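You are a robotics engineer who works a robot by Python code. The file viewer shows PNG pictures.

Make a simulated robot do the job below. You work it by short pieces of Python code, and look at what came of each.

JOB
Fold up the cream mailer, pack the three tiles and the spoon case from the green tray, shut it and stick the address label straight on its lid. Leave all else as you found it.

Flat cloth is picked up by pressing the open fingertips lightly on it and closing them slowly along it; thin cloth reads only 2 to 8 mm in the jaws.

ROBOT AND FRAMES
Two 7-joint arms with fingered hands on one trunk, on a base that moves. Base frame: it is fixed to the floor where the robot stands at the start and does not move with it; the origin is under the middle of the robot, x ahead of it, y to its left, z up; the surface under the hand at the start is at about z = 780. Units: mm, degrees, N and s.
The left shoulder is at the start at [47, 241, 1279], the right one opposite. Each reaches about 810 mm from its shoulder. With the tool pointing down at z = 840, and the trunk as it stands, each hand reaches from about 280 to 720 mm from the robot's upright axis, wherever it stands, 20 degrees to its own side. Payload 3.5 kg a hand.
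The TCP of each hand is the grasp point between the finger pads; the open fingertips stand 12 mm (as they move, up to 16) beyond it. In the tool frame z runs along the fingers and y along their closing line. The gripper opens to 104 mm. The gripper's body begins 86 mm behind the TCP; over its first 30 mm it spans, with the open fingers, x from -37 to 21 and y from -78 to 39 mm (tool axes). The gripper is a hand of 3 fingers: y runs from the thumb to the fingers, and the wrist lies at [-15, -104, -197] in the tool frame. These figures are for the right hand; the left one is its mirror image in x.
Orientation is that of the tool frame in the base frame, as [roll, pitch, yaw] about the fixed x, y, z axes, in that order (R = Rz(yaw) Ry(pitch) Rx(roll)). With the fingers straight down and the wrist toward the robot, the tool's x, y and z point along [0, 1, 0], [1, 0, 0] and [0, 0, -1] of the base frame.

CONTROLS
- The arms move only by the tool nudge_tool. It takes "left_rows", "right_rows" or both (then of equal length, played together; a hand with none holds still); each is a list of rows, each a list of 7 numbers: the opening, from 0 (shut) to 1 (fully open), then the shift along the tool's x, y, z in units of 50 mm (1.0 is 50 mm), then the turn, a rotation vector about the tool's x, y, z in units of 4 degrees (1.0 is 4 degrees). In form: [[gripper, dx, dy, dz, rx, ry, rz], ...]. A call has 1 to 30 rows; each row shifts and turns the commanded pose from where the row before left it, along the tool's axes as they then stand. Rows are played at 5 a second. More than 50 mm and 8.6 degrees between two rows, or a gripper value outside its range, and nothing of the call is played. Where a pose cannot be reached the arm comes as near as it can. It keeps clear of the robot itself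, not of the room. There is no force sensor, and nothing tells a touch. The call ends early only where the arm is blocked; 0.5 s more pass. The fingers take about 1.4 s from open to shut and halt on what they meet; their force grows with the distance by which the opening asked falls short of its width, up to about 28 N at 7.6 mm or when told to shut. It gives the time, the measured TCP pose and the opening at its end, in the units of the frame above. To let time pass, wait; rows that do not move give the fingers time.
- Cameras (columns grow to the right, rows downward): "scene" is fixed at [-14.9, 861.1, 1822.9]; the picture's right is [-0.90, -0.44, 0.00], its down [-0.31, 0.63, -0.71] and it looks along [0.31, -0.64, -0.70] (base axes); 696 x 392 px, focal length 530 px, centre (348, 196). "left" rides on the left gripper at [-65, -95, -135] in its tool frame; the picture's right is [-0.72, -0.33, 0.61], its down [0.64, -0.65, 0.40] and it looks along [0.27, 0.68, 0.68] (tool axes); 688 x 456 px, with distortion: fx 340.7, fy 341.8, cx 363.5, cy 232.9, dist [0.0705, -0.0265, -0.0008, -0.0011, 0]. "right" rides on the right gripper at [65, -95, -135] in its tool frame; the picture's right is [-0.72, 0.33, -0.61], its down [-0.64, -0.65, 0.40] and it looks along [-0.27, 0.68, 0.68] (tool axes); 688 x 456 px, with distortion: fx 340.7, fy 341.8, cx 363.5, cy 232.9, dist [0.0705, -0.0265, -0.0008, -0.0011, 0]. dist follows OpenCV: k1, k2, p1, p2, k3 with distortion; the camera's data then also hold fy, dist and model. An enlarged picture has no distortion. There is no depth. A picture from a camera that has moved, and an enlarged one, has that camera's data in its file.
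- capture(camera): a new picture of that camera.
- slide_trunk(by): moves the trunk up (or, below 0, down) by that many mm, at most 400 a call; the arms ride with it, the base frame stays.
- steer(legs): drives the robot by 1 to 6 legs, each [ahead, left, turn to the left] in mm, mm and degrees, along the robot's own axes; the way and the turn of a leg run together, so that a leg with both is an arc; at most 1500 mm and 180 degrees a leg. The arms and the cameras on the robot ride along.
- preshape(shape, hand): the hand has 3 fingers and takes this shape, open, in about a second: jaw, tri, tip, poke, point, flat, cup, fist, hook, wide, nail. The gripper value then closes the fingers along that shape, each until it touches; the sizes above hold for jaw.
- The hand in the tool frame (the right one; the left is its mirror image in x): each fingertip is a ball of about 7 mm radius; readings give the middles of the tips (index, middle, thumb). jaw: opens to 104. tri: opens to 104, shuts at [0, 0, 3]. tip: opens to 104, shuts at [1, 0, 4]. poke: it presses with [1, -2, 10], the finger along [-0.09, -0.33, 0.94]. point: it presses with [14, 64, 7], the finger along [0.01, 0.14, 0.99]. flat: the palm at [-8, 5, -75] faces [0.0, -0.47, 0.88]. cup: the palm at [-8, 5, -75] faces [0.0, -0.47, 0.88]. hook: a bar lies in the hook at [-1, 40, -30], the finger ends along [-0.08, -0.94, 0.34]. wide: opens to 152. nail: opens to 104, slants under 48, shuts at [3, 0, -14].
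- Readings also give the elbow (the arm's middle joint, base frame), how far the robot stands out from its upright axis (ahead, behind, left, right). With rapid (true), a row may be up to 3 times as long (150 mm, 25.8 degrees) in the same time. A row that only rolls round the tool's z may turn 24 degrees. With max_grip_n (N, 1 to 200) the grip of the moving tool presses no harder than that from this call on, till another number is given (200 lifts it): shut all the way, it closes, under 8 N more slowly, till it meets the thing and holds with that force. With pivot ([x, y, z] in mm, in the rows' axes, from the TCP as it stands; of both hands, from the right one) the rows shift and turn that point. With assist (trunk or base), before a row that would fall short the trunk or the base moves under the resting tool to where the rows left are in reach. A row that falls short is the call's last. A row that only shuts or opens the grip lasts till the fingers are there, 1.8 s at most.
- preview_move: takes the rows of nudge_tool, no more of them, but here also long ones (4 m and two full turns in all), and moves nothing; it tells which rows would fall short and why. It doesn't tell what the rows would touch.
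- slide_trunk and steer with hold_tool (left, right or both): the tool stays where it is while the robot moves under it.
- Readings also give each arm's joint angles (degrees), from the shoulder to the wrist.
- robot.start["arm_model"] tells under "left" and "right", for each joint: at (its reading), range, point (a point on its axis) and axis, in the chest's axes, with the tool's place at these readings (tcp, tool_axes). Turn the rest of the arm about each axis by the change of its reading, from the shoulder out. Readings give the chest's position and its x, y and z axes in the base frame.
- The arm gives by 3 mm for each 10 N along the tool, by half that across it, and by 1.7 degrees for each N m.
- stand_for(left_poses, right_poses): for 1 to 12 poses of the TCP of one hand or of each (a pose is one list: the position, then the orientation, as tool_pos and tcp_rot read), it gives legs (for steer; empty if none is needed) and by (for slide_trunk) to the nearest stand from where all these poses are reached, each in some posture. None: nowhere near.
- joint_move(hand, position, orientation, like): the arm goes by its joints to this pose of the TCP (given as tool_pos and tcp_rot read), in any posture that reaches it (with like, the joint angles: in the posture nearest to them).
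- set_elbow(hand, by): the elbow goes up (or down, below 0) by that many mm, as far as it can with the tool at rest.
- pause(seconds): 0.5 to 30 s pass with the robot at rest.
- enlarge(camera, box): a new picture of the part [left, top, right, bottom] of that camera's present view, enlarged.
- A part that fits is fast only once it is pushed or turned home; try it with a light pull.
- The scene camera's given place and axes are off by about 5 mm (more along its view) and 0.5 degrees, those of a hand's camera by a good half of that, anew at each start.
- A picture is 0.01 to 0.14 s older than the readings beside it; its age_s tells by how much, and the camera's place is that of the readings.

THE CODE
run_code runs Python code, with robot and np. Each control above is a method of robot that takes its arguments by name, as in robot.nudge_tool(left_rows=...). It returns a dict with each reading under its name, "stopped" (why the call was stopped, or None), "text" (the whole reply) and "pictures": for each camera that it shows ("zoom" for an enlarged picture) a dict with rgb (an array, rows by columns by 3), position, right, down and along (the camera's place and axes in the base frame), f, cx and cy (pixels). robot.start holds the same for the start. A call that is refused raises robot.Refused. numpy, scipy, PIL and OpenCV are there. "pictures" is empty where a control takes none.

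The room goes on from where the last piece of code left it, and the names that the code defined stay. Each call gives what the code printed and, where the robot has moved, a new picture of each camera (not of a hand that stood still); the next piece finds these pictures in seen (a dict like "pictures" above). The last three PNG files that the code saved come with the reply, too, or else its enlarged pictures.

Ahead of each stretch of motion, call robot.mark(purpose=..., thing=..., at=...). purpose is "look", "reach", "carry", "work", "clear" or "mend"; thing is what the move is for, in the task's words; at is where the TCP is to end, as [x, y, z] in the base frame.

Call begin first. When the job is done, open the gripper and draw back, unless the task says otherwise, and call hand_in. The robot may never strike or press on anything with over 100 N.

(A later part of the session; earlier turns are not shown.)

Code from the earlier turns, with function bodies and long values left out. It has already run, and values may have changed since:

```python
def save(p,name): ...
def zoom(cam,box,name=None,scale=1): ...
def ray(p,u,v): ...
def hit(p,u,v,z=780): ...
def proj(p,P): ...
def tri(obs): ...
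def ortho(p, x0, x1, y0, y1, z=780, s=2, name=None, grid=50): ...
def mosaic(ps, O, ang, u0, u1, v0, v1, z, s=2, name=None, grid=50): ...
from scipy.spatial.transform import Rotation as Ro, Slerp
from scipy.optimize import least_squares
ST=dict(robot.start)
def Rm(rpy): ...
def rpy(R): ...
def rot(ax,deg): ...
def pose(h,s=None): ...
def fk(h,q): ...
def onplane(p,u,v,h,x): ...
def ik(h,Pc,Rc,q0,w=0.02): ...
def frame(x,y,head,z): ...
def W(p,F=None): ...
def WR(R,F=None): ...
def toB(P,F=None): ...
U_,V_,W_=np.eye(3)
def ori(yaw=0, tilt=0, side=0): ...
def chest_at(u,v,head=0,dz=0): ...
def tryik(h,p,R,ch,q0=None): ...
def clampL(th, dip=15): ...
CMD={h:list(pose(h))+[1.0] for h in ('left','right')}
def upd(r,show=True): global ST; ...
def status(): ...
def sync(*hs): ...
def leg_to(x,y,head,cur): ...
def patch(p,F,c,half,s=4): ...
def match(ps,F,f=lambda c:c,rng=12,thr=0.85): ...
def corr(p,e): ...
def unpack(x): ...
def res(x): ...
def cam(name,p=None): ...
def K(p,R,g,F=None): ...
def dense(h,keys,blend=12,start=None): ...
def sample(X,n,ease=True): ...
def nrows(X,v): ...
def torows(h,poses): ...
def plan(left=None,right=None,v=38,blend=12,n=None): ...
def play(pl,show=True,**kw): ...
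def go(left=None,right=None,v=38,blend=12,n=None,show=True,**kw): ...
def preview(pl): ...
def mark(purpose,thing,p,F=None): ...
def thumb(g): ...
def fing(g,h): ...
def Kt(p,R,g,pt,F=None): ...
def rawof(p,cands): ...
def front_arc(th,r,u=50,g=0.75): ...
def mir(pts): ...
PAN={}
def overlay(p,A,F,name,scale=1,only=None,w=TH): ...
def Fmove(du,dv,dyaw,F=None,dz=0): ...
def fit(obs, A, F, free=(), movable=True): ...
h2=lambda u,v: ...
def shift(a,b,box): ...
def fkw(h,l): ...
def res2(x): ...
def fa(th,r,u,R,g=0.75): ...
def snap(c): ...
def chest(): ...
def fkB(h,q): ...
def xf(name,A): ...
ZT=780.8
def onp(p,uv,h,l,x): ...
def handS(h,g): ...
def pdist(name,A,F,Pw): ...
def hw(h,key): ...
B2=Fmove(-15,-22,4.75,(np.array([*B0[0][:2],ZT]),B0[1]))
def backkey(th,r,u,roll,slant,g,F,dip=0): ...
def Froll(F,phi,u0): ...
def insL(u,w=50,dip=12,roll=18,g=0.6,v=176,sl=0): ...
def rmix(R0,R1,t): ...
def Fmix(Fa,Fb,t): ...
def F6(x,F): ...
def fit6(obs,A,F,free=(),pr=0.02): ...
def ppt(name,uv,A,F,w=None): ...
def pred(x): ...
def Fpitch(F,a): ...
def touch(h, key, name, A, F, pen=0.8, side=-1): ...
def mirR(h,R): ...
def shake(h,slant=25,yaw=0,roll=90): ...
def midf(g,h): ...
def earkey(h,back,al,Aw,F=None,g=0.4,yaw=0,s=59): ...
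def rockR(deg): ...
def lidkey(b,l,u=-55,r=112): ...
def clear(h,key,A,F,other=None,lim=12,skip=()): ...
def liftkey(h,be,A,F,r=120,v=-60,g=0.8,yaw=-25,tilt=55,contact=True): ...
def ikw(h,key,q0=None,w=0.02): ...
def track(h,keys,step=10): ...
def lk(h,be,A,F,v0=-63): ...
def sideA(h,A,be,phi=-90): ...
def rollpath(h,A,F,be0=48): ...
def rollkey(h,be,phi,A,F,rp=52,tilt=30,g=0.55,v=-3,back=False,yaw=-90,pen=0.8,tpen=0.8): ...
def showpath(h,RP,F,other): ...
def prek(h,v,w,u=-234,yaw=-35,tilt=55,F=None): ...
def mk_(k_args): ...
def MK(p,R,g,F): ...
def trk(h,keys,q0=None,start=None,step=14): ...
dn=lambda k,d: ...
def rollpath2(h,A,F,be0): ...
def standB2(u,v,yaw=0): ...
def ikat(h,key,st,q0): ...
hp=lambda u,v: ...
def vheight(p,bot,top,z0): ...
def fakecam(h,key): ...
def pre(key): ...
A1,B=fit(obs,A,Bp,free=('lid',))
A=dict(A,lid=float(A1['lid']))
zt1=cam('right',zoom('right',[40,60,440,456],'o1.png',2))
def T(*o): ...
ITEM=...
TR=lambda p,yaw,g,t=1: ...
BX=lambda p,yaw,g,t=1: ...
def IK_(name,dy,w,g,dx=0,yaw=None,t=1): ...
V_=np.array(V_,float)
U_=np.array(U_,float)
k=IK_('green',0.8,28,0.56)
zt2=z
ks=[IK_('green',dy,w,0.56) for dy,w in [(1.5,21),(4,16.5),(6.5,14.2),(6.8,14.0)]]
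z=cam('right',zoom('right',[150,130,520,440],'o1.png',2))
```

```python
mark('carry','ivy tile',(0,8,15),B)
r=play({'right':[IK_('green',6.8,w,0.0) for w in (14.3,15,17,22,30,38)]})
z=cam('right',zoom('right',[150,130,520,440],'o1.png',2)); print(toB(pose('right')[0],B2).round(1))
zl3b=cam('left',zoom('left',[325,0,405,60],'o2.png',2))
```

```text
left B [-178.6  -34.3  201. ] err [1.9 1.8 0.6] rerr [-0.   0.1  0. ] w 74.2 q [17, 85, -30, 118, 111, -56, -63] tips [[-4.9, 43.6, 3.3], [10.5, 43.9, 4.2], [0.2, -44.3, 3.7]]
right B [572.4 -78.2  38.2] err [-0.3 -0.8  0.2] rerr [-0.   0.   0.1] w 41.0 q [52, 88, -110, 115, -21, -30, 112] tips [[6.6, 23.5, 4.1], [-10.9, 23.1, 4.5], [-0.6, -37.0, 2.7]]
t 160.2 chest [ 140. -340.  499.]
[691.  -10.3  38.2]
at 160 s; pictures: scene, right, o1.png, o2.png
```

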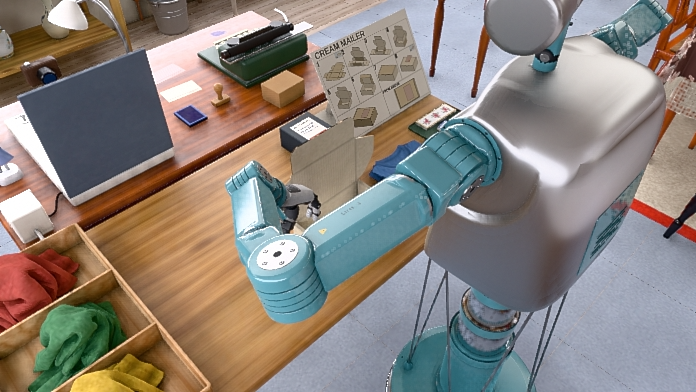

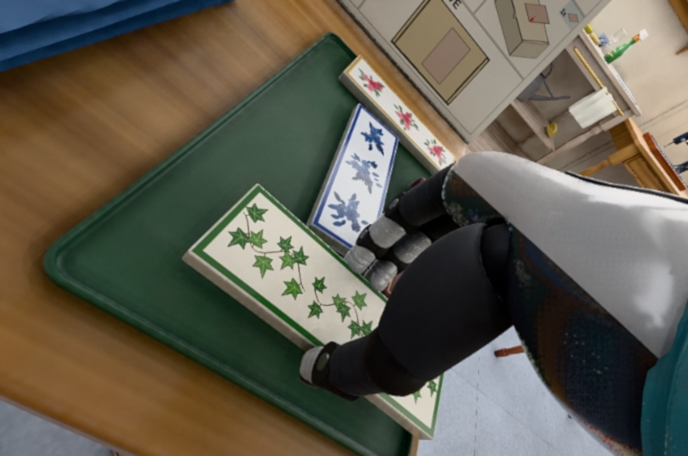

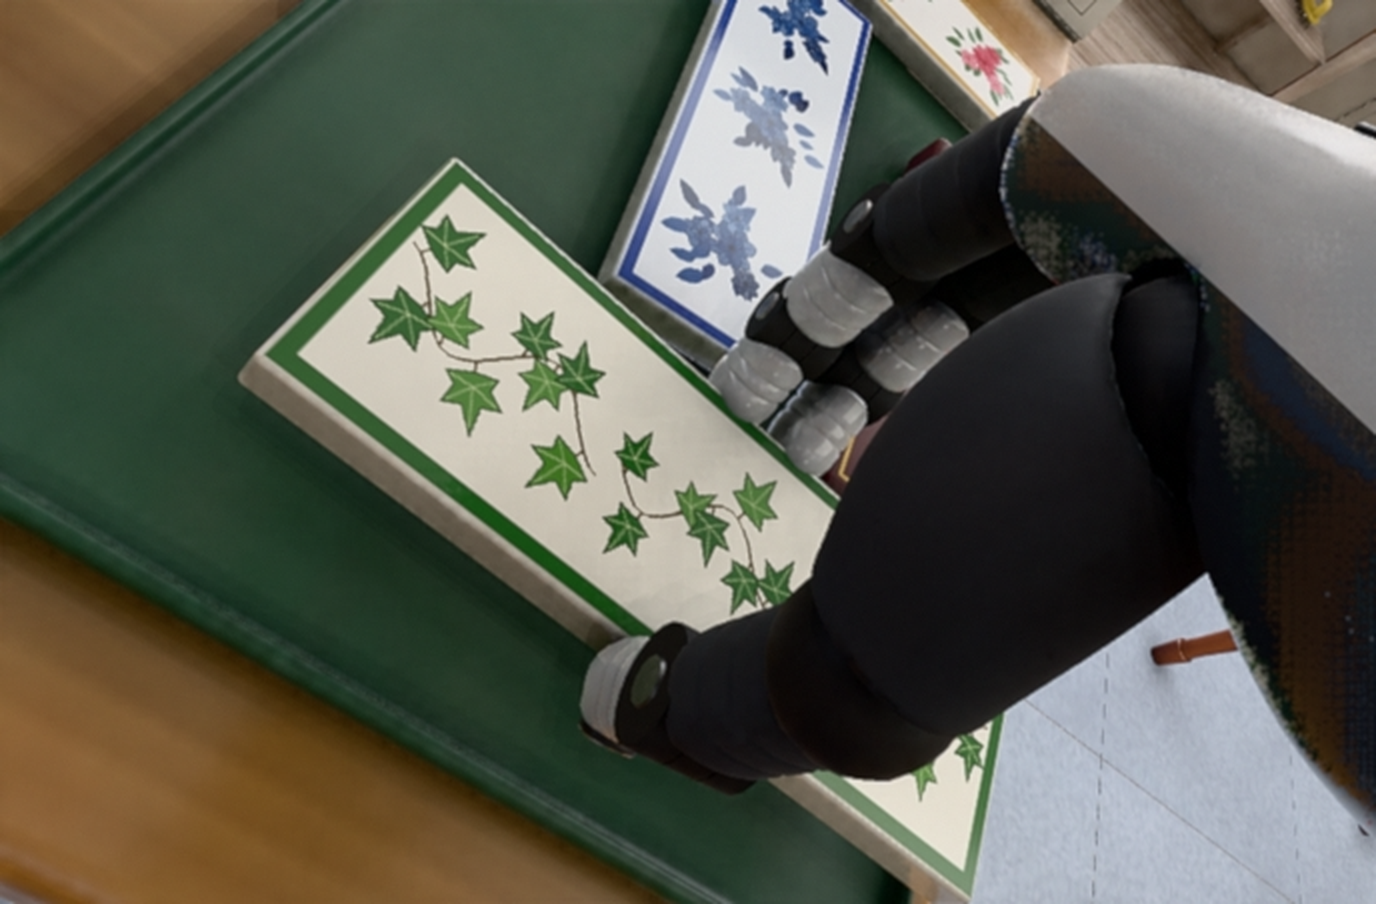

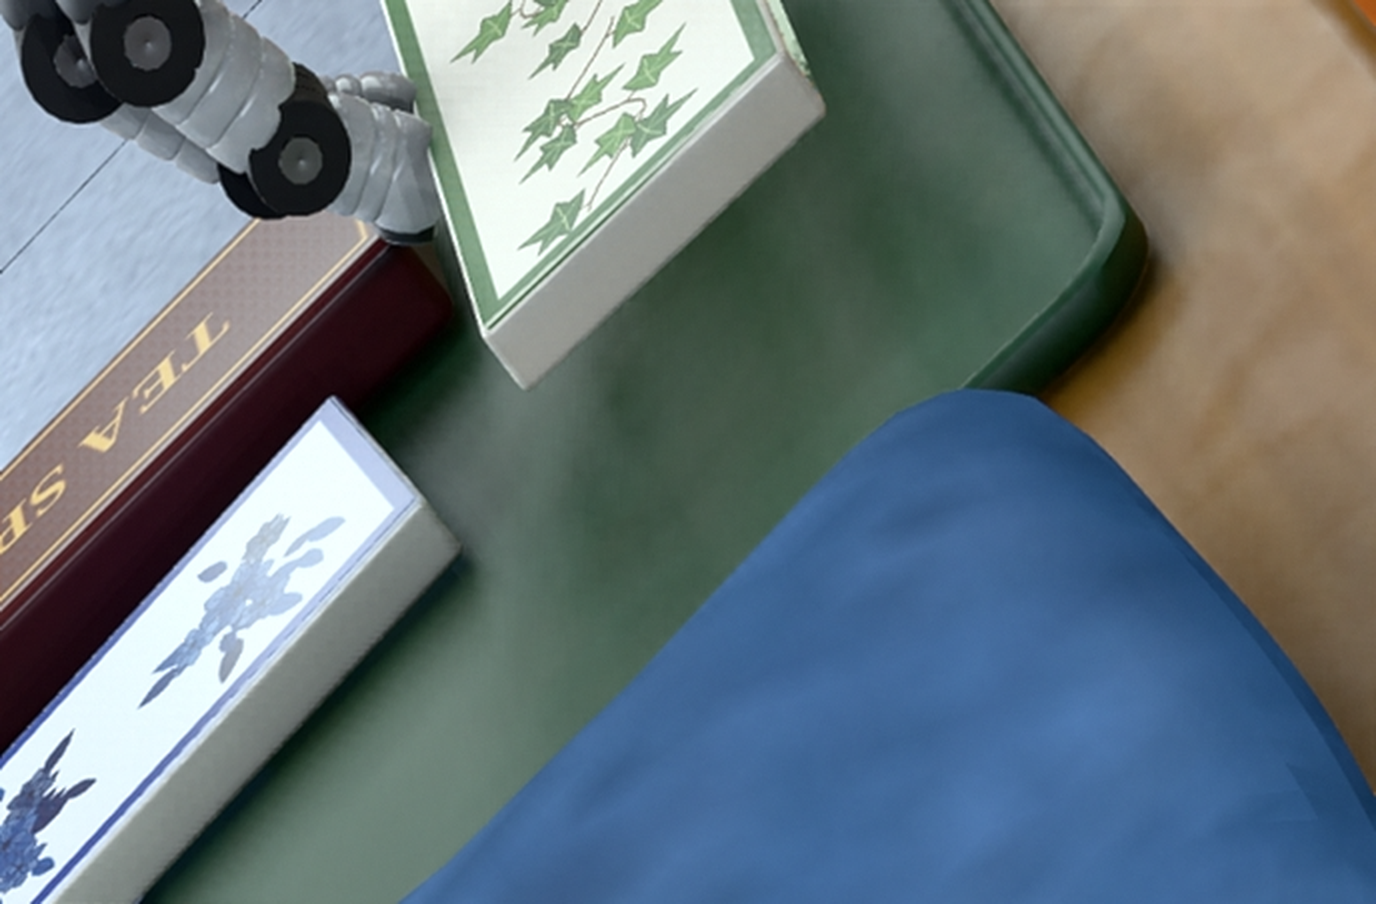

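```python
cl=snap('left'); overlay(cl,A,B,'o1.png',2)
def carrykeys(start,yaw0,dv,w,g=0.0):
    return [TR((start[0]-10,start[1]+10,85),yaw0,g),TR((560,85,125),yaw0*0.5,g),TR((400,72,128),0,g),BX((60,dv-6,122),0,g),BX((0,dv,100),0,g),BX((0,dv,w+14),0,g)]
ks=carrykeys((691,-10),-2.8,14.5,14.3)
pl=plan(right=ks,v=40,blend=14); preview(pl)
Lc=tuple(CMD['left'])
def tilecl(key,dy,half=(75,24.5),zb=11.3):
    P=np.array([key[0]+key[1]@np.array([x,dy+y,zb]) for x in np.linspace(-half[0],half[0],7) for y in (-half[1],half[1])])
    return min((round(float(pdist(n,A,B,P).min())),n) for n in PAN if n!='base')
for b in pl['right'][8:]: print(toB(b[0],B).round(),clear('right',(b[0],b[1],0.47),A,B,Lc,lim=25,skip=('efR','ebR','efL','ebL')),tilecl(b,-6.5))
Q=trk('right',ks); print(Q[::5].round(),Q[-1].round())
```

```text
21 every row is in reach
right fingertips at the last pose, as now bent (base frame): [[420.0, 34.0, 806.0], [414.0, 18.0, 806.0], [361.0, 47.0, 806.0]]
[342.  10. 127.]  (112, 'flapR')
[304.   7. 128.]  (83, 'flapR')
[266.   6. 128.]  (62, 'flapR')
[228.   6. 127.]  (51, 'sideR')
[190.   7. 126.] fing-flapR:20 (34, 'spineR')
[152.   7. 124.] fing-flapR:8 (34, 'spineR')
[113.   8. 123.] fing-flapR:8 fing-lid:19 (32, 'spineR')
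[ 75.   8. 122.] fing-lid:7 fing-flapR:14 (32, 'spineR')
[ 39.  11. 114.] fing-lid:5 (23, 'spineR')
[ 7. 14. 99.] fing-lid:1 ftip-lid:25 (27, 'inR')
[ 0. 14. 66.] fing-lid:-1 fing-back:7 ftip-back:23 palm-lid:24 (32, 'inL')
[-0. 15. 38.] fing-back:-2 fing-lid:-1 ftip-back:23 palm-lid:23 ttip-base:23 ftip-base:24 (32, 'inL')
[-0. 15. 28.] fing-back:-2 fing-lid:4 ftip-base:14 ttip-base:14 ttip-TABLE:17 ftip-TABLE:18 fing-base:21 ftip-back:23 palm-lid:23 fing-TABLE:24 thumb-base:24 (32, 'inL')
[[  53.   90. -109.  118.  -17.  -31.  107.    0.    0.]
 [  56.   91. -103.  127.    1.  -37.   90.    0.    0.]
 [  61.   82. -100.  129.   12.  -49.   85.    0.    0.]
 [  64.   71.  -98.  131.   16.  -61.   85.    0.    0.]
 [  63.   58.  -97.  133.   15.  -75.   90.    0.    0.]
 [  62.   43.  -97.  131.   15.  -86.   94.    0.    0.]
 [  61.   28.  -96.  124.   16.  -94.   96.    0.    0.]
 [  60.   14.  -95.  114.   17.  -97.   97.    0.    0.]
 [  60.    1.  -94.  100.   17.  -98.   97.    0.    0.]
 [  58.  -11.  -96.   82.   16.  -91.   96.    0.    0.]
 [  52.  -14. -100.   69.   12.  -81.   98.    0.    0.]] [  52.  -14. -100.   69.   12.  -81.   98.    0.    0.]
at 160 s; pictures: scene, o1.png
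```

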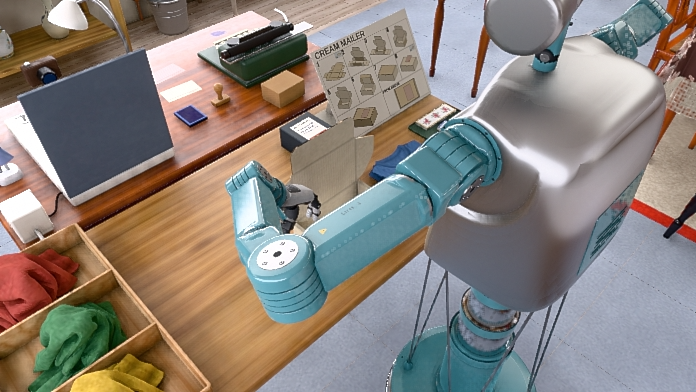

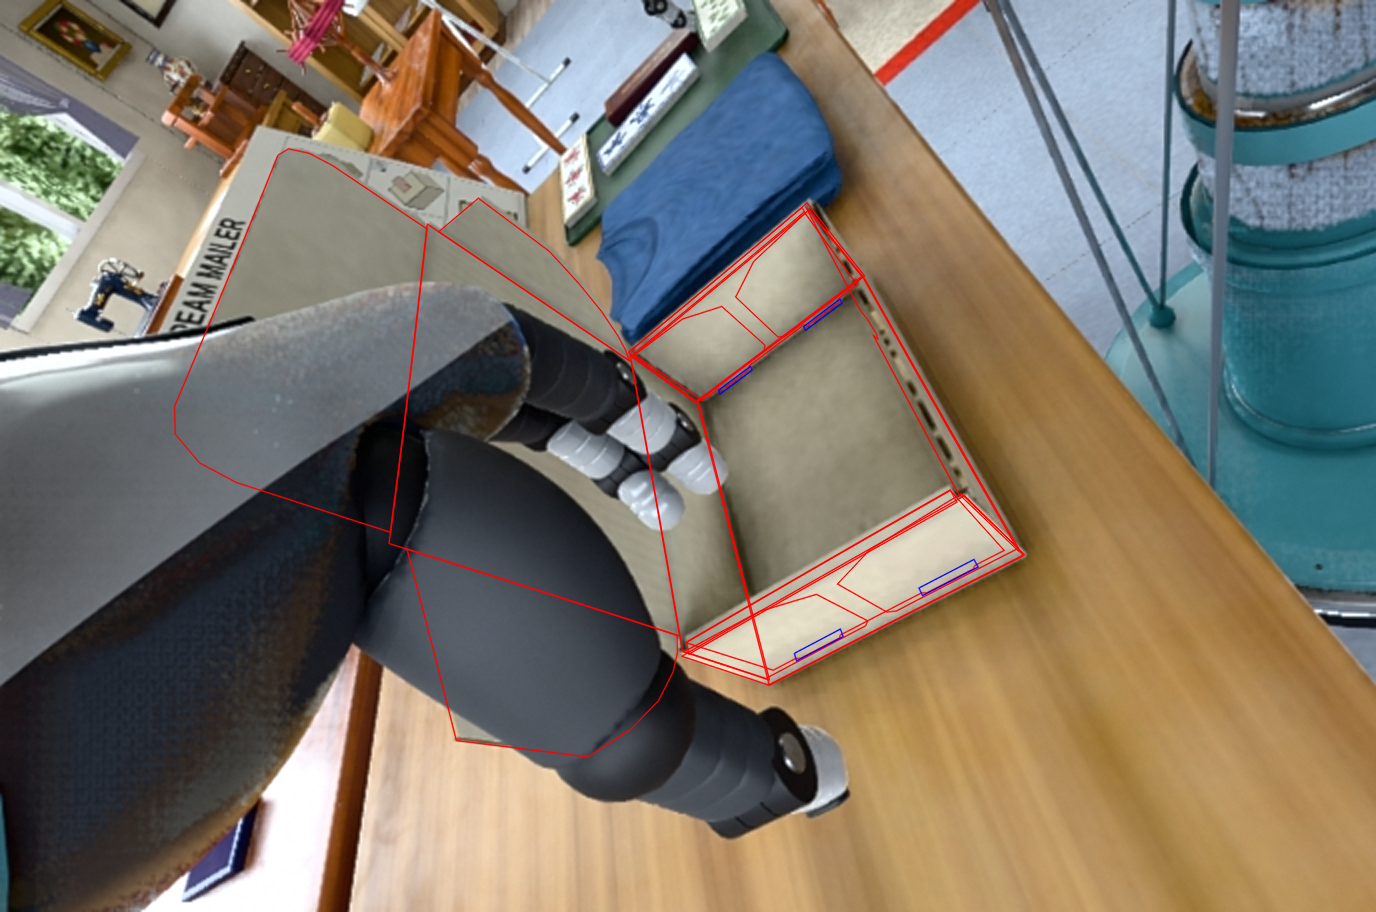

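```python
def carrykeys(start,yaw0,dv,w,g=0.0):
    return [TR((start[0]-10,start[1]+10,85),yaw0,g),TR((560,85,125),yaw0*0.5,g),TR((400,62,126),0,g),BX((60,dv-10,118),0,g),BX((0,dv-4,102),0,g),BX((0,dv,w+13),0,g)]
ks=carrykeys((691,-10),-2.8,0,14.3)
pR=plan(right=ks,v=40,blend=12)['right']+[BX((0,0,w),0,0.0) for w in (21,16.5,14.2)]
print([clear('right',(b[0],b[1],0.5),A,B,Lc,lim=10,skip=('base',)) for b in pR[10:]],[tilecl(b,-6.5)[0] for b in pR[10:]])
mark('carry','ivy tile',(0,0,14.2),B)
r=play({'right':pR})
z=zoom('left',[320,130,500,300],'o1.png',2)
```

```text
['', '', '', '', '', '', '', '', '', '', '', 'ttip-TABLE:10', 'ttip-TABLE:5 ftip-TABLE:6', 'ttip-TABLE:3 ftip-TABLE:4'] [72, 49, 31, 31, 29, 29, 21, 29, 32, 32, 32, 32, 32, 32]
left B [-178.7  -34.4  201.1] err [1.8 1.8 0.7] rerr [-0.   0.1  0. ] w 74.2 q [17, 85, -30, 118, 111, -56, -63] tips [[-4.9, 43.6, 3.3], [10.5, 43.9, 4.2], [0.2, -44.3, 3.7]]
right B [-1.2 -0.  14.9] err [-1.2 -0.   0.7] rerr [-0.  -0.  -0.1] w 40.2 q [43, -13, -93, 68, 1, -81, 92] tips [[6.9, 22.7, 3.5], [-10.9, 23.1, 4.5], [0.8, -35.8, 2.8]]
t 165.3 chest [ 140. -341.  499.]
at 165 s; pictures: scene, right, o1.png
```

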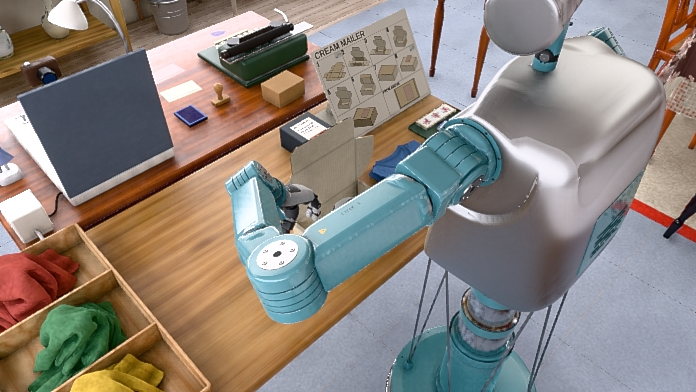

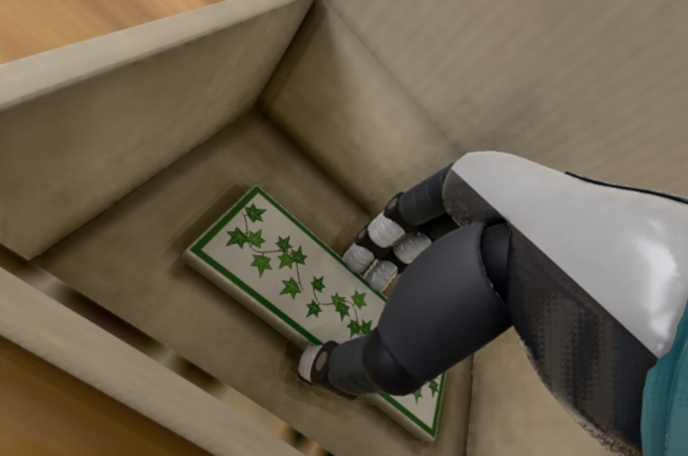

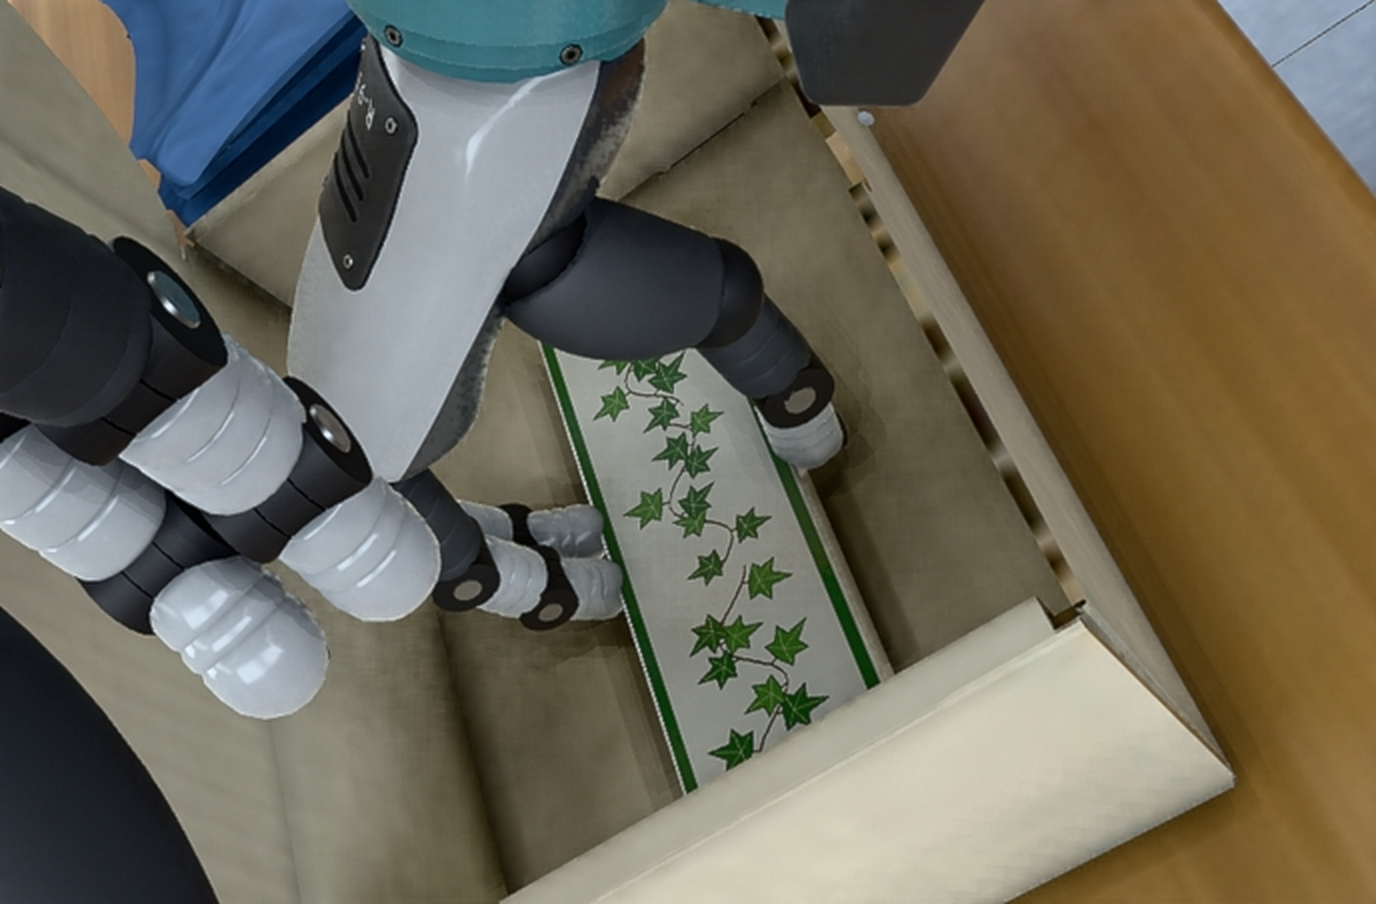

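```python
ITEM['blue']=(np.array([672.8,115.0]),-83.6)
rel=[BX((0,-2,15.2),0,0.52),BX((0,-5,17),0,0.6)]
ks=[BX((0,-7,60),0,0.6),BX((8,-10,108),0,0.6),BX((140,-8,120),-12,0.58),TR((480,90,130),-50,0.56),IK_('blue',-12,95,0.55,yaw=-80),IK_('blue',-1,28,0.55)]
X=dense('right',ks,12,start=rel[-1]); pR=rel+sample(X,nrows(X,40)); preview({'right':pR})
print([clear('right',b,A,B,Lc,lim=10,skip=('base',)) for b in pR])
mark('clear','ivy tile',(8,-10,108),B); play({'right':rel+pR[2:6]},False) if False else None
mark('reach','blue tile',toB(ks[-1][0],B2),B2)
r=play({'right':pR})
z=cam('right',zoom('right',[150,130,520,440],'o1.png',2)); print(toB(pose('right')[0],B2).round(1))
z2=zoom('left',[320,130,500,300],'o2.png',2)
```

```text
22 every row is in reach
right fingertips at the last pose, as now bent (base frame): [[250.0, -523.0, 805.0], [232.0, -519.0, 805.0], [257.0, -464.0, 805.0]]
['ttip-TABLE:4 ftip-TABLE:5', 'ttip-TABLE:6 ftip-TABLE:7', '', '', '', '', '', '', '', '', '', '', '', '', '', '', '', '', '', '', 'thumb-SHIRT:-8 ttip-SHIRT:-8 fing-SHIRT:-7 ftip-SHIRT:-7', 'thumb-SHIRT:-9 fing-SHIRT:-8 ttip-SHIRT:-8 ftip-SHIRT:-7']
left B [-178.5  -34.4  201. ] err [2.  1.7 0.6] rerr [-0.   0.1  0. ] w 74.2 q [17, 85, -30, 118, 111, -56, -63] tips [[-4.9, 43.6, 3.3], [10.5, 43.9, 4.2], [0.2, -44.3, 3.7]]
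right B [553.3  46.5  27.4] err [-0.7 -0.5 -0.6] rerr [ 0.  -0.1 -0. ] w 58.2 q [40, 50, -68, 92, 25, -94, 129] tips [[5.8, 35.7, 4.5], [-11.2, 35.3, 3.1], [0.3, -37.7, 3.1]]
t 170.1 chest [ 140. -340.  499.]
[671.1 114.4  27.4]
at 170 s; pictures: scene, right, o1.png, o2.png
```

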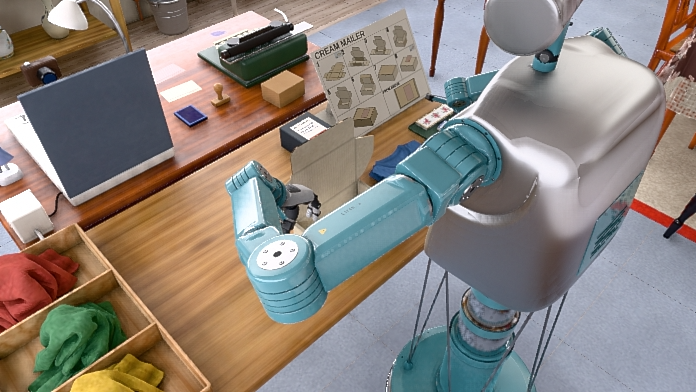

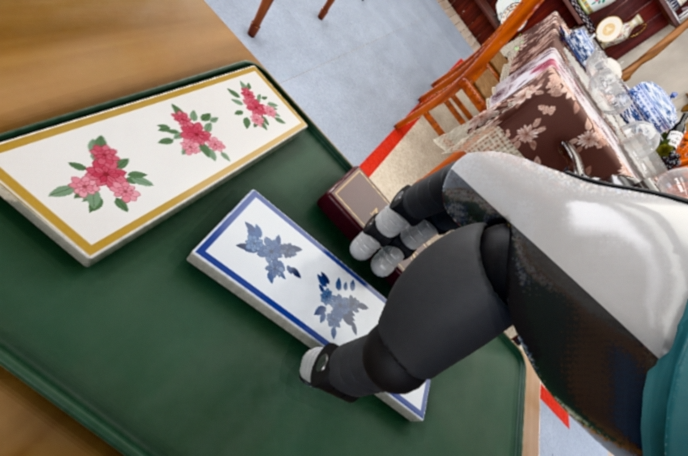

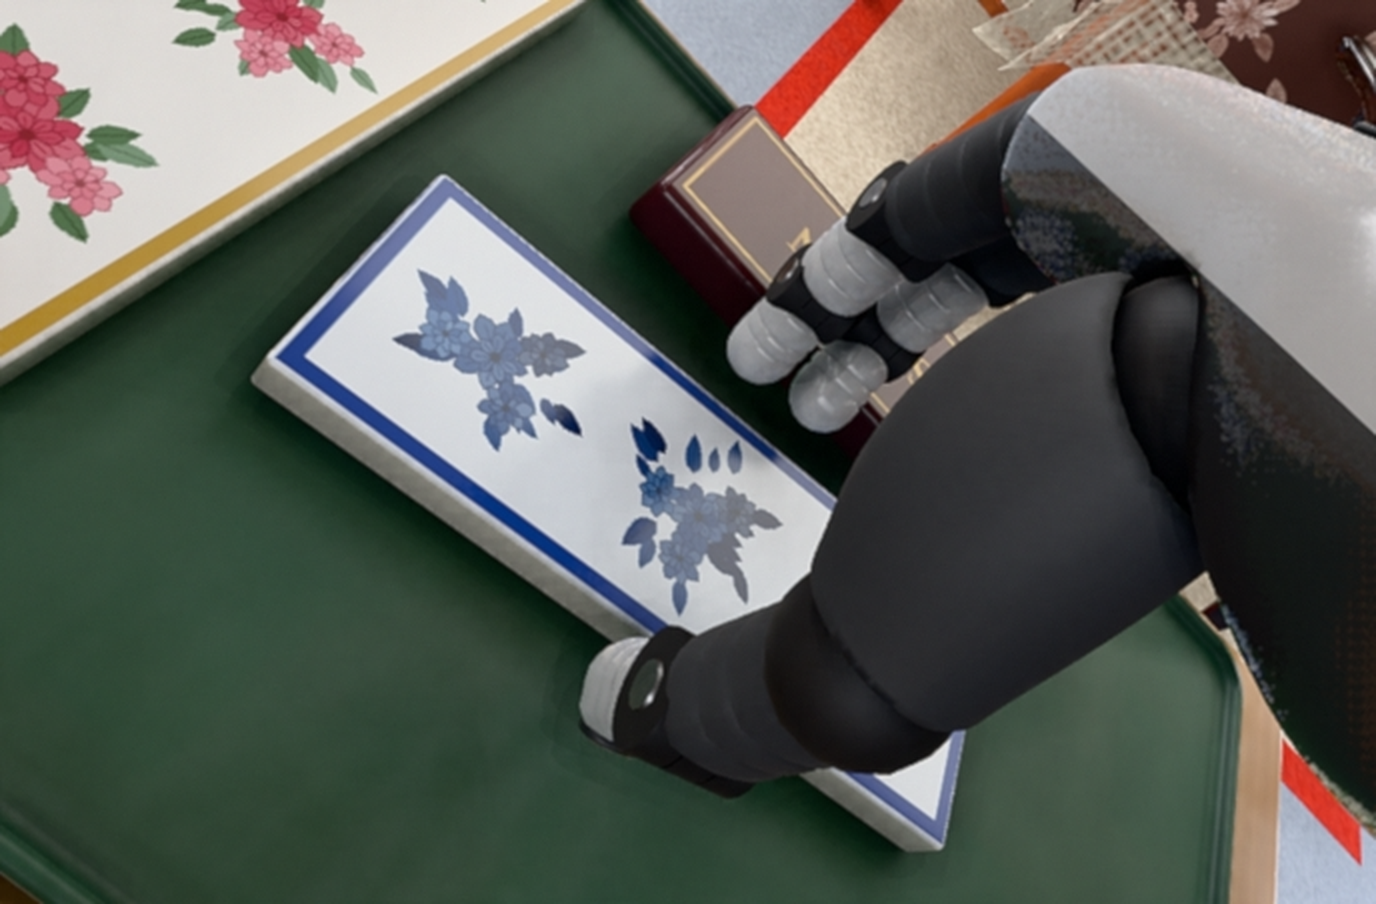

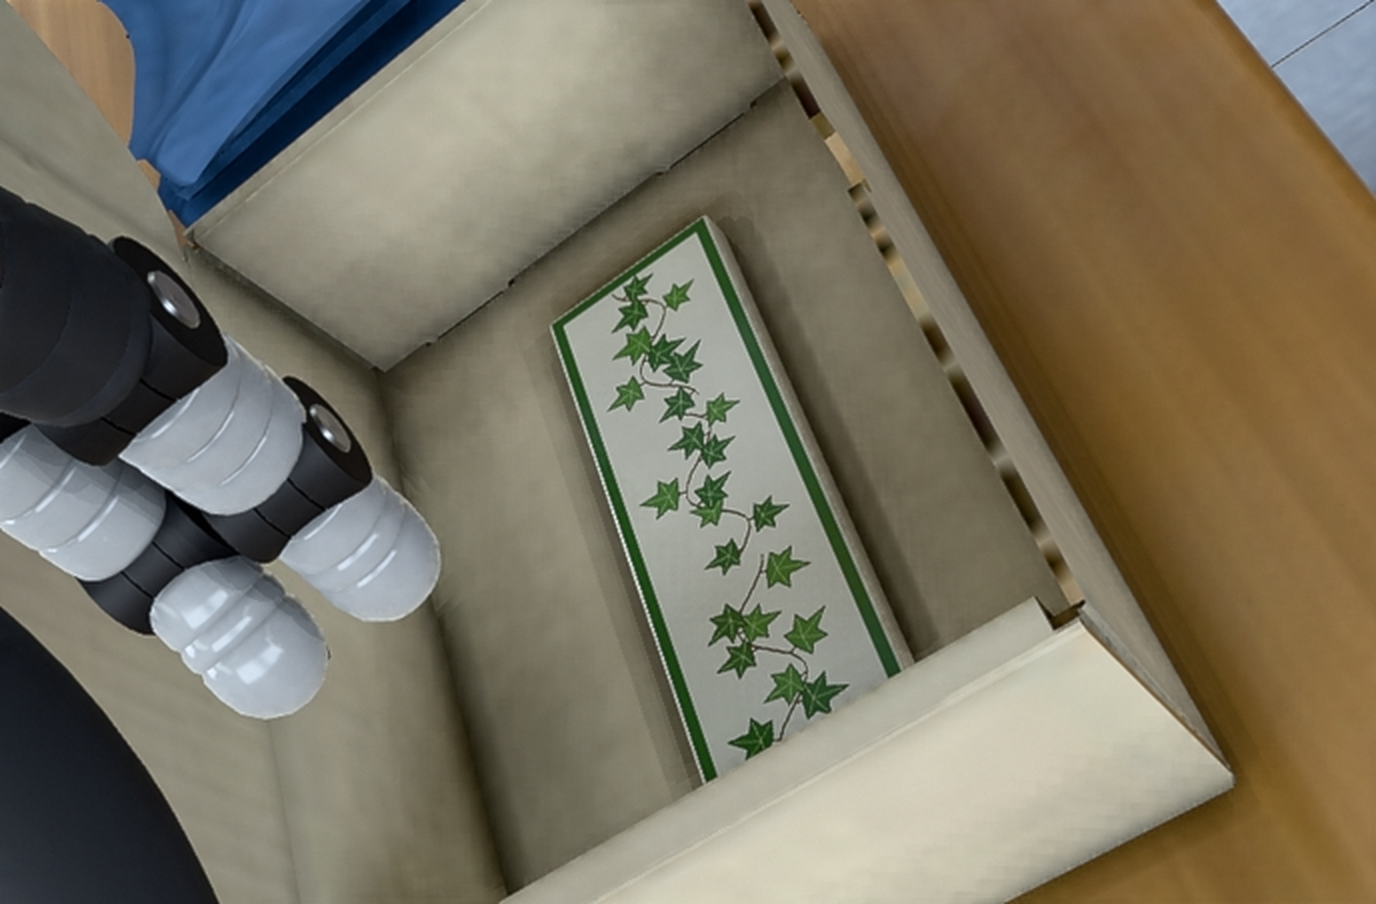

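```python
zb=cam('left',z2); cr=snap('right'); cr2=cr
print('ivy in box',[toB(hit(zb,*h2(*p),ZT+11.7),B).round(1) for p in [(551,327),(705,216),(705,782),(902,670)]])
print('blue',[toB(hit(z,*h2(*p),ZT+12),B2).round(1) for p in [(444,175),(267,356),(945,842)]])
print('pink',[toB(hit(cr,*p,ZT+12),B2).round(1) for p in [(89,259),(308,125),(254,64)]])
print('case',T((zt1,803,436),(z,668,183)),T((zt1,862,487),(z,749,106)),vheight(z,h2(629,214),h2(666,183),ZT+3.5),[toB(hit(z,*h2(*p),ZT+17.5),B2).round(1) for p in [(666,183),(749,106),(845,212)]])
print('rim',[toB(hit(z,*h2(*p),ZT+8.3),B2).round(1) for p in [(680,52),(688,48),(1205,615),(1212,610)]])
print('rim back',[toB(hit(cr,*p,ZT+8.3),B2).round(1) for p in [(20,129),(120,98),(230,65)]])
```

```text
ivy in box [array([74.3, 12.2, 11.7]), array([ 74.2, -36.7,  11.7]), array([-66.9,  14.3,  11.7]), array([-67.3, -34.2,  11.7])]
blue [array([691.8, 192.2,  12. ]), array([642.9, 186.8,  12. ]), array([662. ,  37.3,  12. ])]
pink [array([615. , 206.8,  12. ]), array([766.4, 204.2,  12. ]), array([767.8, 254.7,  12. ])]
case (array([725.6, 161.1,  17.7]), [2.2, 2.2]) (array([764.8, 161. ,  20.1]), [0.4, 0.4]) (np.float64(14.375601916042001), array([727.8, 162.8,   3.5])) [array([728.2, 162.4,  17.5]), array([768.9, 161. ,  17.5]), array([768.5, 126. ,  17.5])]
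rim [array([775.6, 181.9,   8.3]), array([779.2, 181.4,   8.3]), array([777.7, -35. ,   8.3]), array([781.8, -37.8,   8.3])]
rim back [array([636. , 261.3,   8.3]), array([677.8, 261.5,   8.3]), array([753.5, 261. ,   8.3])]
at 170 s; pictures: none, as the robot has not moved
```

```python
def offy():
    t=np.array(ST['right_fingertips']); return (t[:2,1].mean()+t[2,1])/2+0.25
mark('reach','blue tile',(675,115,14.4),B2)
play({'right':[IK_('blue',dy,w,0.55) for dy,w in [(2,22),(2.5,16.5),(2.5,14.5)]]},False); print(toB(pose('right')[0],B2).round(1))
play({'right':[IK_('blue',2.5,14.5,0.0)]},False); print(ST['right_width'],ST['right_fingertips'])
mark('carry','blue tile',(0,-9,23),B)
r=play({'right':[IK_('blue',2.5,w,0.0) for w in (14.6,15.5,19,28,42)]})
z=cam('right',zoom('right',[150,130,520,440],'o1.png',2)); print(offy())
```

```text
[673.4 114.9  15.7]
45.4 [[5.8, 28.5, 3.5], [-10.7, 29.9, 2.8], [-0.8, -30.2, 3.5]]
left B [-178.9  -35.4  200.2] err [ 1.5  0.7 -0.2] rerr [-0.   0.1  0. ] w 74.2 q [17, 85, -30, 118, 111, -56, -63] tips [[-4.9, 43.6, 3.3], [10.5, 43.9, 4.2], [0.2, -44.3, 3.7]]
right B [555.9  46.3  41. ] err [-1.5 -1.2 -1. ] rerr [ 0.  -0.1 -0. ] w 43.2 q [40, 52, -66, 94, 26, -95, 128] tips [[5.8, 28.5, 3.5], [-10.3, 28.5, 4.1], [-0.8, -30.2, 3.5]]
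t 173.6 chest [ 140. -341.  500.]
-0.5999999999999996
at 174 s; pictures: scene, right, o1.png
```

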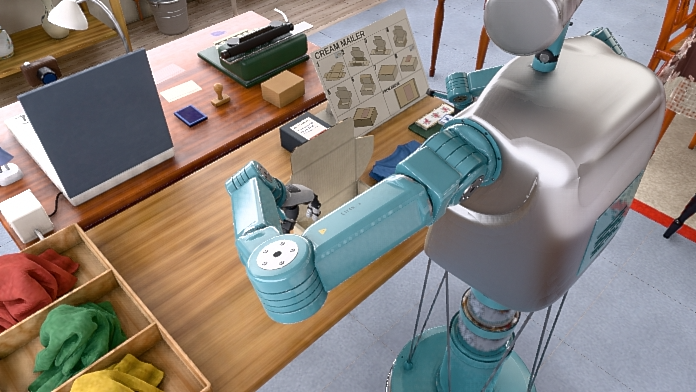

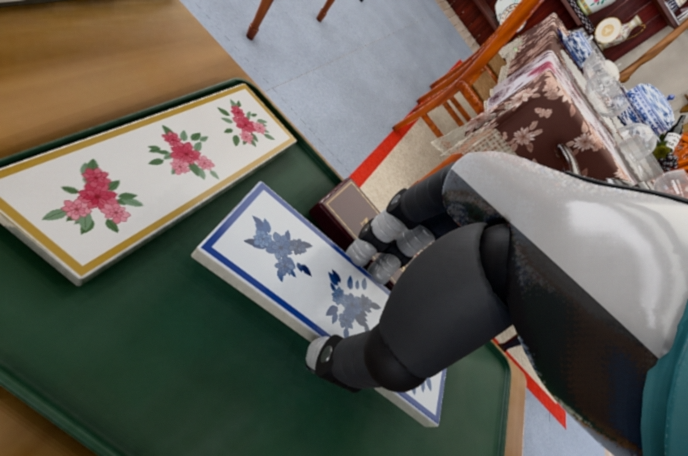

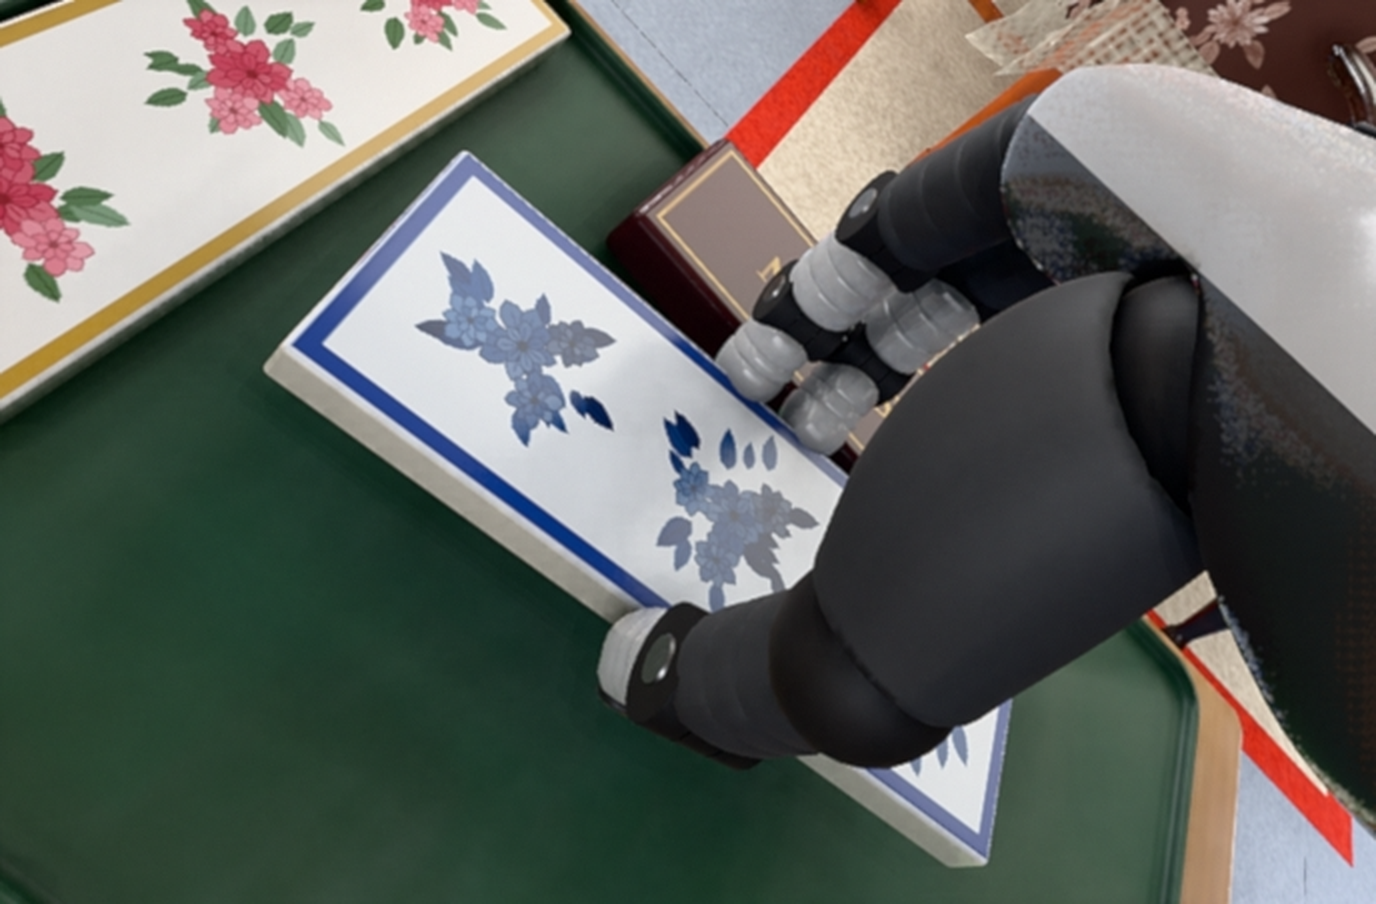

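```python
def inhand(p,pts,L=149.5,Wd=49.0,H=8.5):
    P,R=pose('right')
    def f(x):
        Q=Ro.from_rotvec(np.radians(x[3:6])).as_matrix(); r=[0.03*x[3:6]]
        for (sx,sy,sz),uv in pts:
            X=P+R@(x[:3]+Q@np.array([sx*L/2,sy*Wd/2,sz*H/2])); r.append((proj(p,X)-np.array(h2(*uv)))*np.linalg.norm(X-p['position'])/p['f'])
        return np.concatenate(r)
    s=least_squares(f,np.array([0,0,7,0,0,0.])); print('centre',s.x[:3].round(1),'rot',s.x[3:].round(1),'bottom z',round(s.x[2]+H/2,1),'res',np.abs(f(s.x)[3:]).max().round(1)); return s.x
xb=inhand(z,[((1,1,-1),(465,151)),((1,-1,-1),(279,348)),((-1,-1,-1),(988,858)),((1,-1,1),(264,372)),((-1,-1,1),(951,865))])
```

```text
centre [0.9 2.2 6.9] rot [ 0.4  1.  -1.3] bottom z 11.1 res 0.6
at 174 s; pictures: none, as the robot has not moved
```

```python
ks=[IK_('blue',-6,92,0.0,yaw=-80),TR((500,85,128),-42,0.0),BX((190,-12,124),-12,0.0),BX((50,-14,116),-2.2,0.0),BX((0,-10,100),-2.2,0.0),BX((0,-9,37),-2.2,0.0)]
pR=plan(right=ks,v=40,blend=12)['right']+[BX((0,-9,w),-2.2,0.0) for w in (29.5,25,22.8)]
print([clear('right',(b[0],b[1],0.5),A,B,Lc,lim=10,skip=('base',)) for b in pR[8:]],[tilecl(b,0)[0] for b in pR[6:]]); preview({'right':pR})
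mark('carry','blue tile',(0,-9,23),B)
r=play({'right':pR})
z2=zoom('left',[320,130,500,300],'o1.png',2)
```

```text
['', '', '', '', '', '', '', '', '', '', '', '', '', '', ''] [154, 119, 91, 62, 39, 34, 31, 30, 27, 24, 24, 31, 31, 31, 31, 31, 31]
23 every row is in reach
right fingertips at the last pose, as now bent (base frame): [[402.0, 39.0, 800.0], [397.0, 23.0, 800.0], [345.0, 54.0, 800.0]]
left B [-178.9  -35.6  200.2] err [ 1.6  0.5 -0.2] rerr [-0.   0.1  0. ] w 74.2 q [17, 85, -30, 118, 111, -56, -63] tips [[-4.9, 43.6, 3.3], [10.5, 43.9, 4.2], [0.2, -44.3, 3.7]]
right B [-0.2 -8.7 24.1] err [-0.2  0.3  1.3] rerr [ 0.1 -0.1 -0.1] w 44.1 q [42, -14, -92, 70, 0, -85, 94] tips [[5.8, 28.5, 3.5], [-10.3, 28.5, 4.1], [-0.8, -30.2, 3.5]]
t 178.5 chest [ 140. -342.  500.]
at 178 s; pictures: scene, right, o1.png
```

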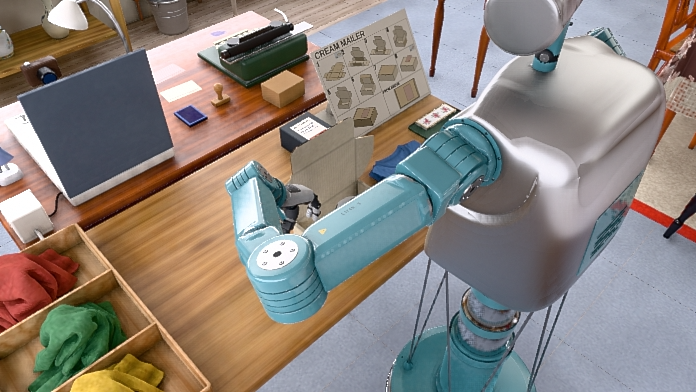

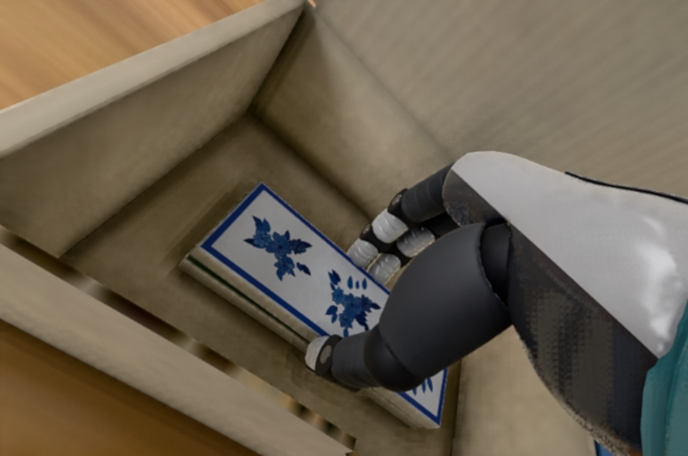

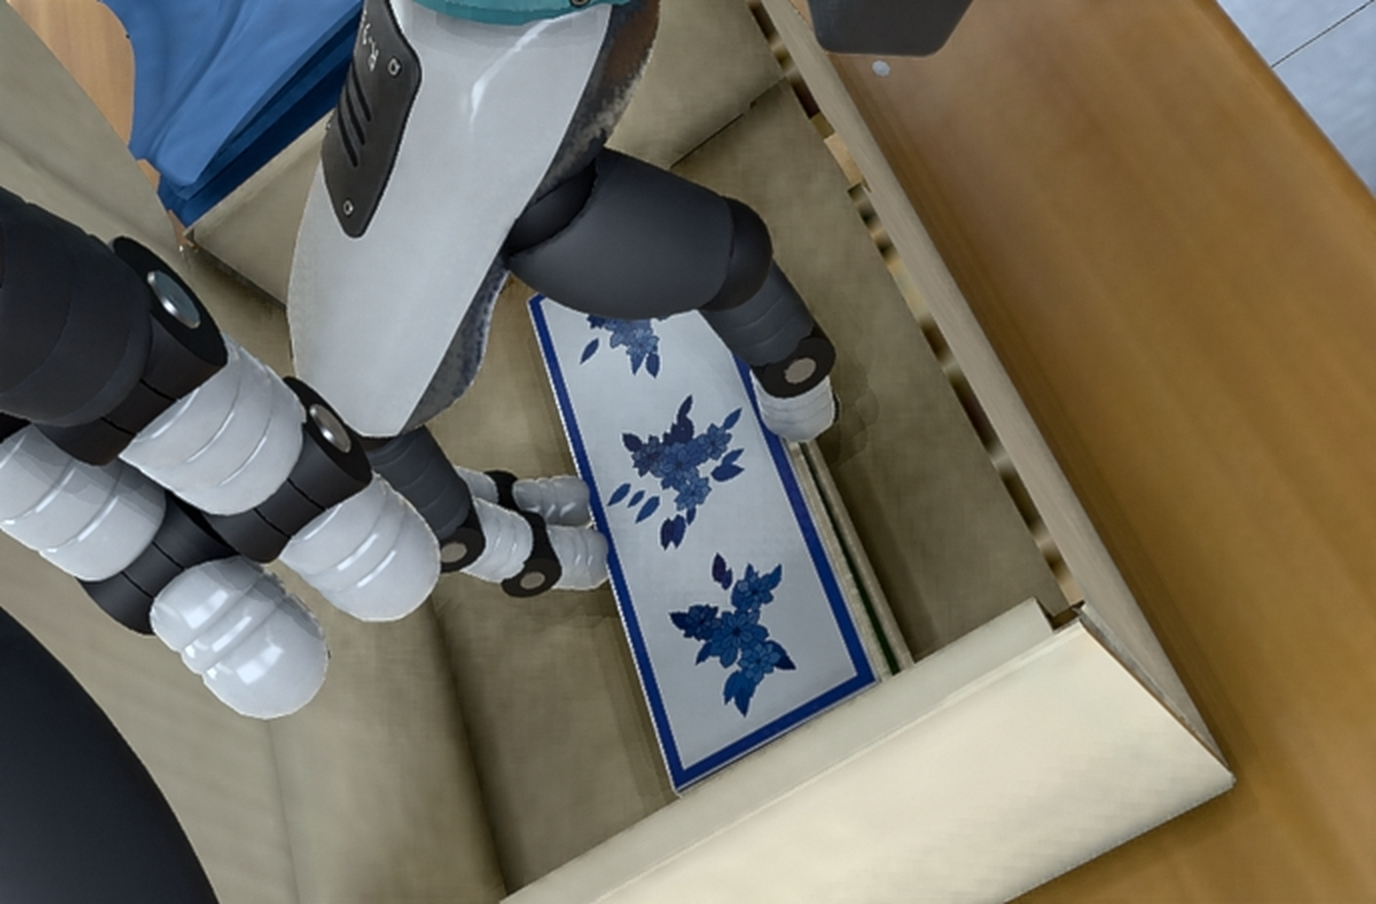

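```python
ITEM['pink']=(np.array([689.0,230.2]),-0.8)
rel=[BX((0,-9,22.8),-2.2,0.6),BX((0,-9,27),-2.2,0.6)]
ks=[BX((0,-9,70),-2,0.6),BX((10,-12,108),-2,0.6),BX((200,-8,118),-2,0.6),TR((540,150,115),-1,0.6),IK_('pink',-10,80,0.6),IK_('pink',-4.5,30,0.6)]
X=dense('right',ks,12,start=rel[-1]); pR=rel+sample(X,nrows(X,42)); preview({'right':pR})
print([clear('right',b,A,B,Lc,lim=10,skip=('base',)) for b in pR[:14]])
mark('reach','rose tile',toB(ks[-1][0],B2),B2)
r=play({'right':pR})
z=cam('right',zoom('right',[150,130,520,440],'o1.png',2)); print(toB(pose('right')[0],B2).round(1))
zl5=cam('left',zoom('left',[262,55,342,125],'o2.png',2)); zs5=cam('scene',zoom('scene',[400,90,480,145],'o3.png',2))
```

```text
22 every row is in reach
right fingertips at the last pose, as now bent (base frame): [[376.0, -556.0, 807.0], [371.0, -572.0, 807.0], [318.0, -541.0, 807.0]]
['', '', '', '', '', '', '', '', '', '', '', '', '', '']
left B [-178.9  -35.5  200.2] err [ 1.6  0.6 -0.2] rerr [-0.   0.1  0. ] w 74.2 q [17, 85, -30, 117, 111, -56, -63] tips [[-4.9, 43.6, 3.3], [10.5, 43.9, 4.2], [0.2, -44.3, 3.7]]
right B [571.2 157.4  30. ] err [-0.5 -0.3  0. ] rerr [-0.1  0.  -0. ] w 61.6 q [53, 57, -81, 71, 50, -24, 37] tips [[6.1, 37.7, 4.4], [-11.4, 38.2, 3.8], [-0.4, -38.8, 3.4]]
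t 184.1 chest [ 140. -341.  500.]
[688.5 225.4  30. ]
at 184 s; pictures: scene, right, o1.png, o2.png, o3.png
```

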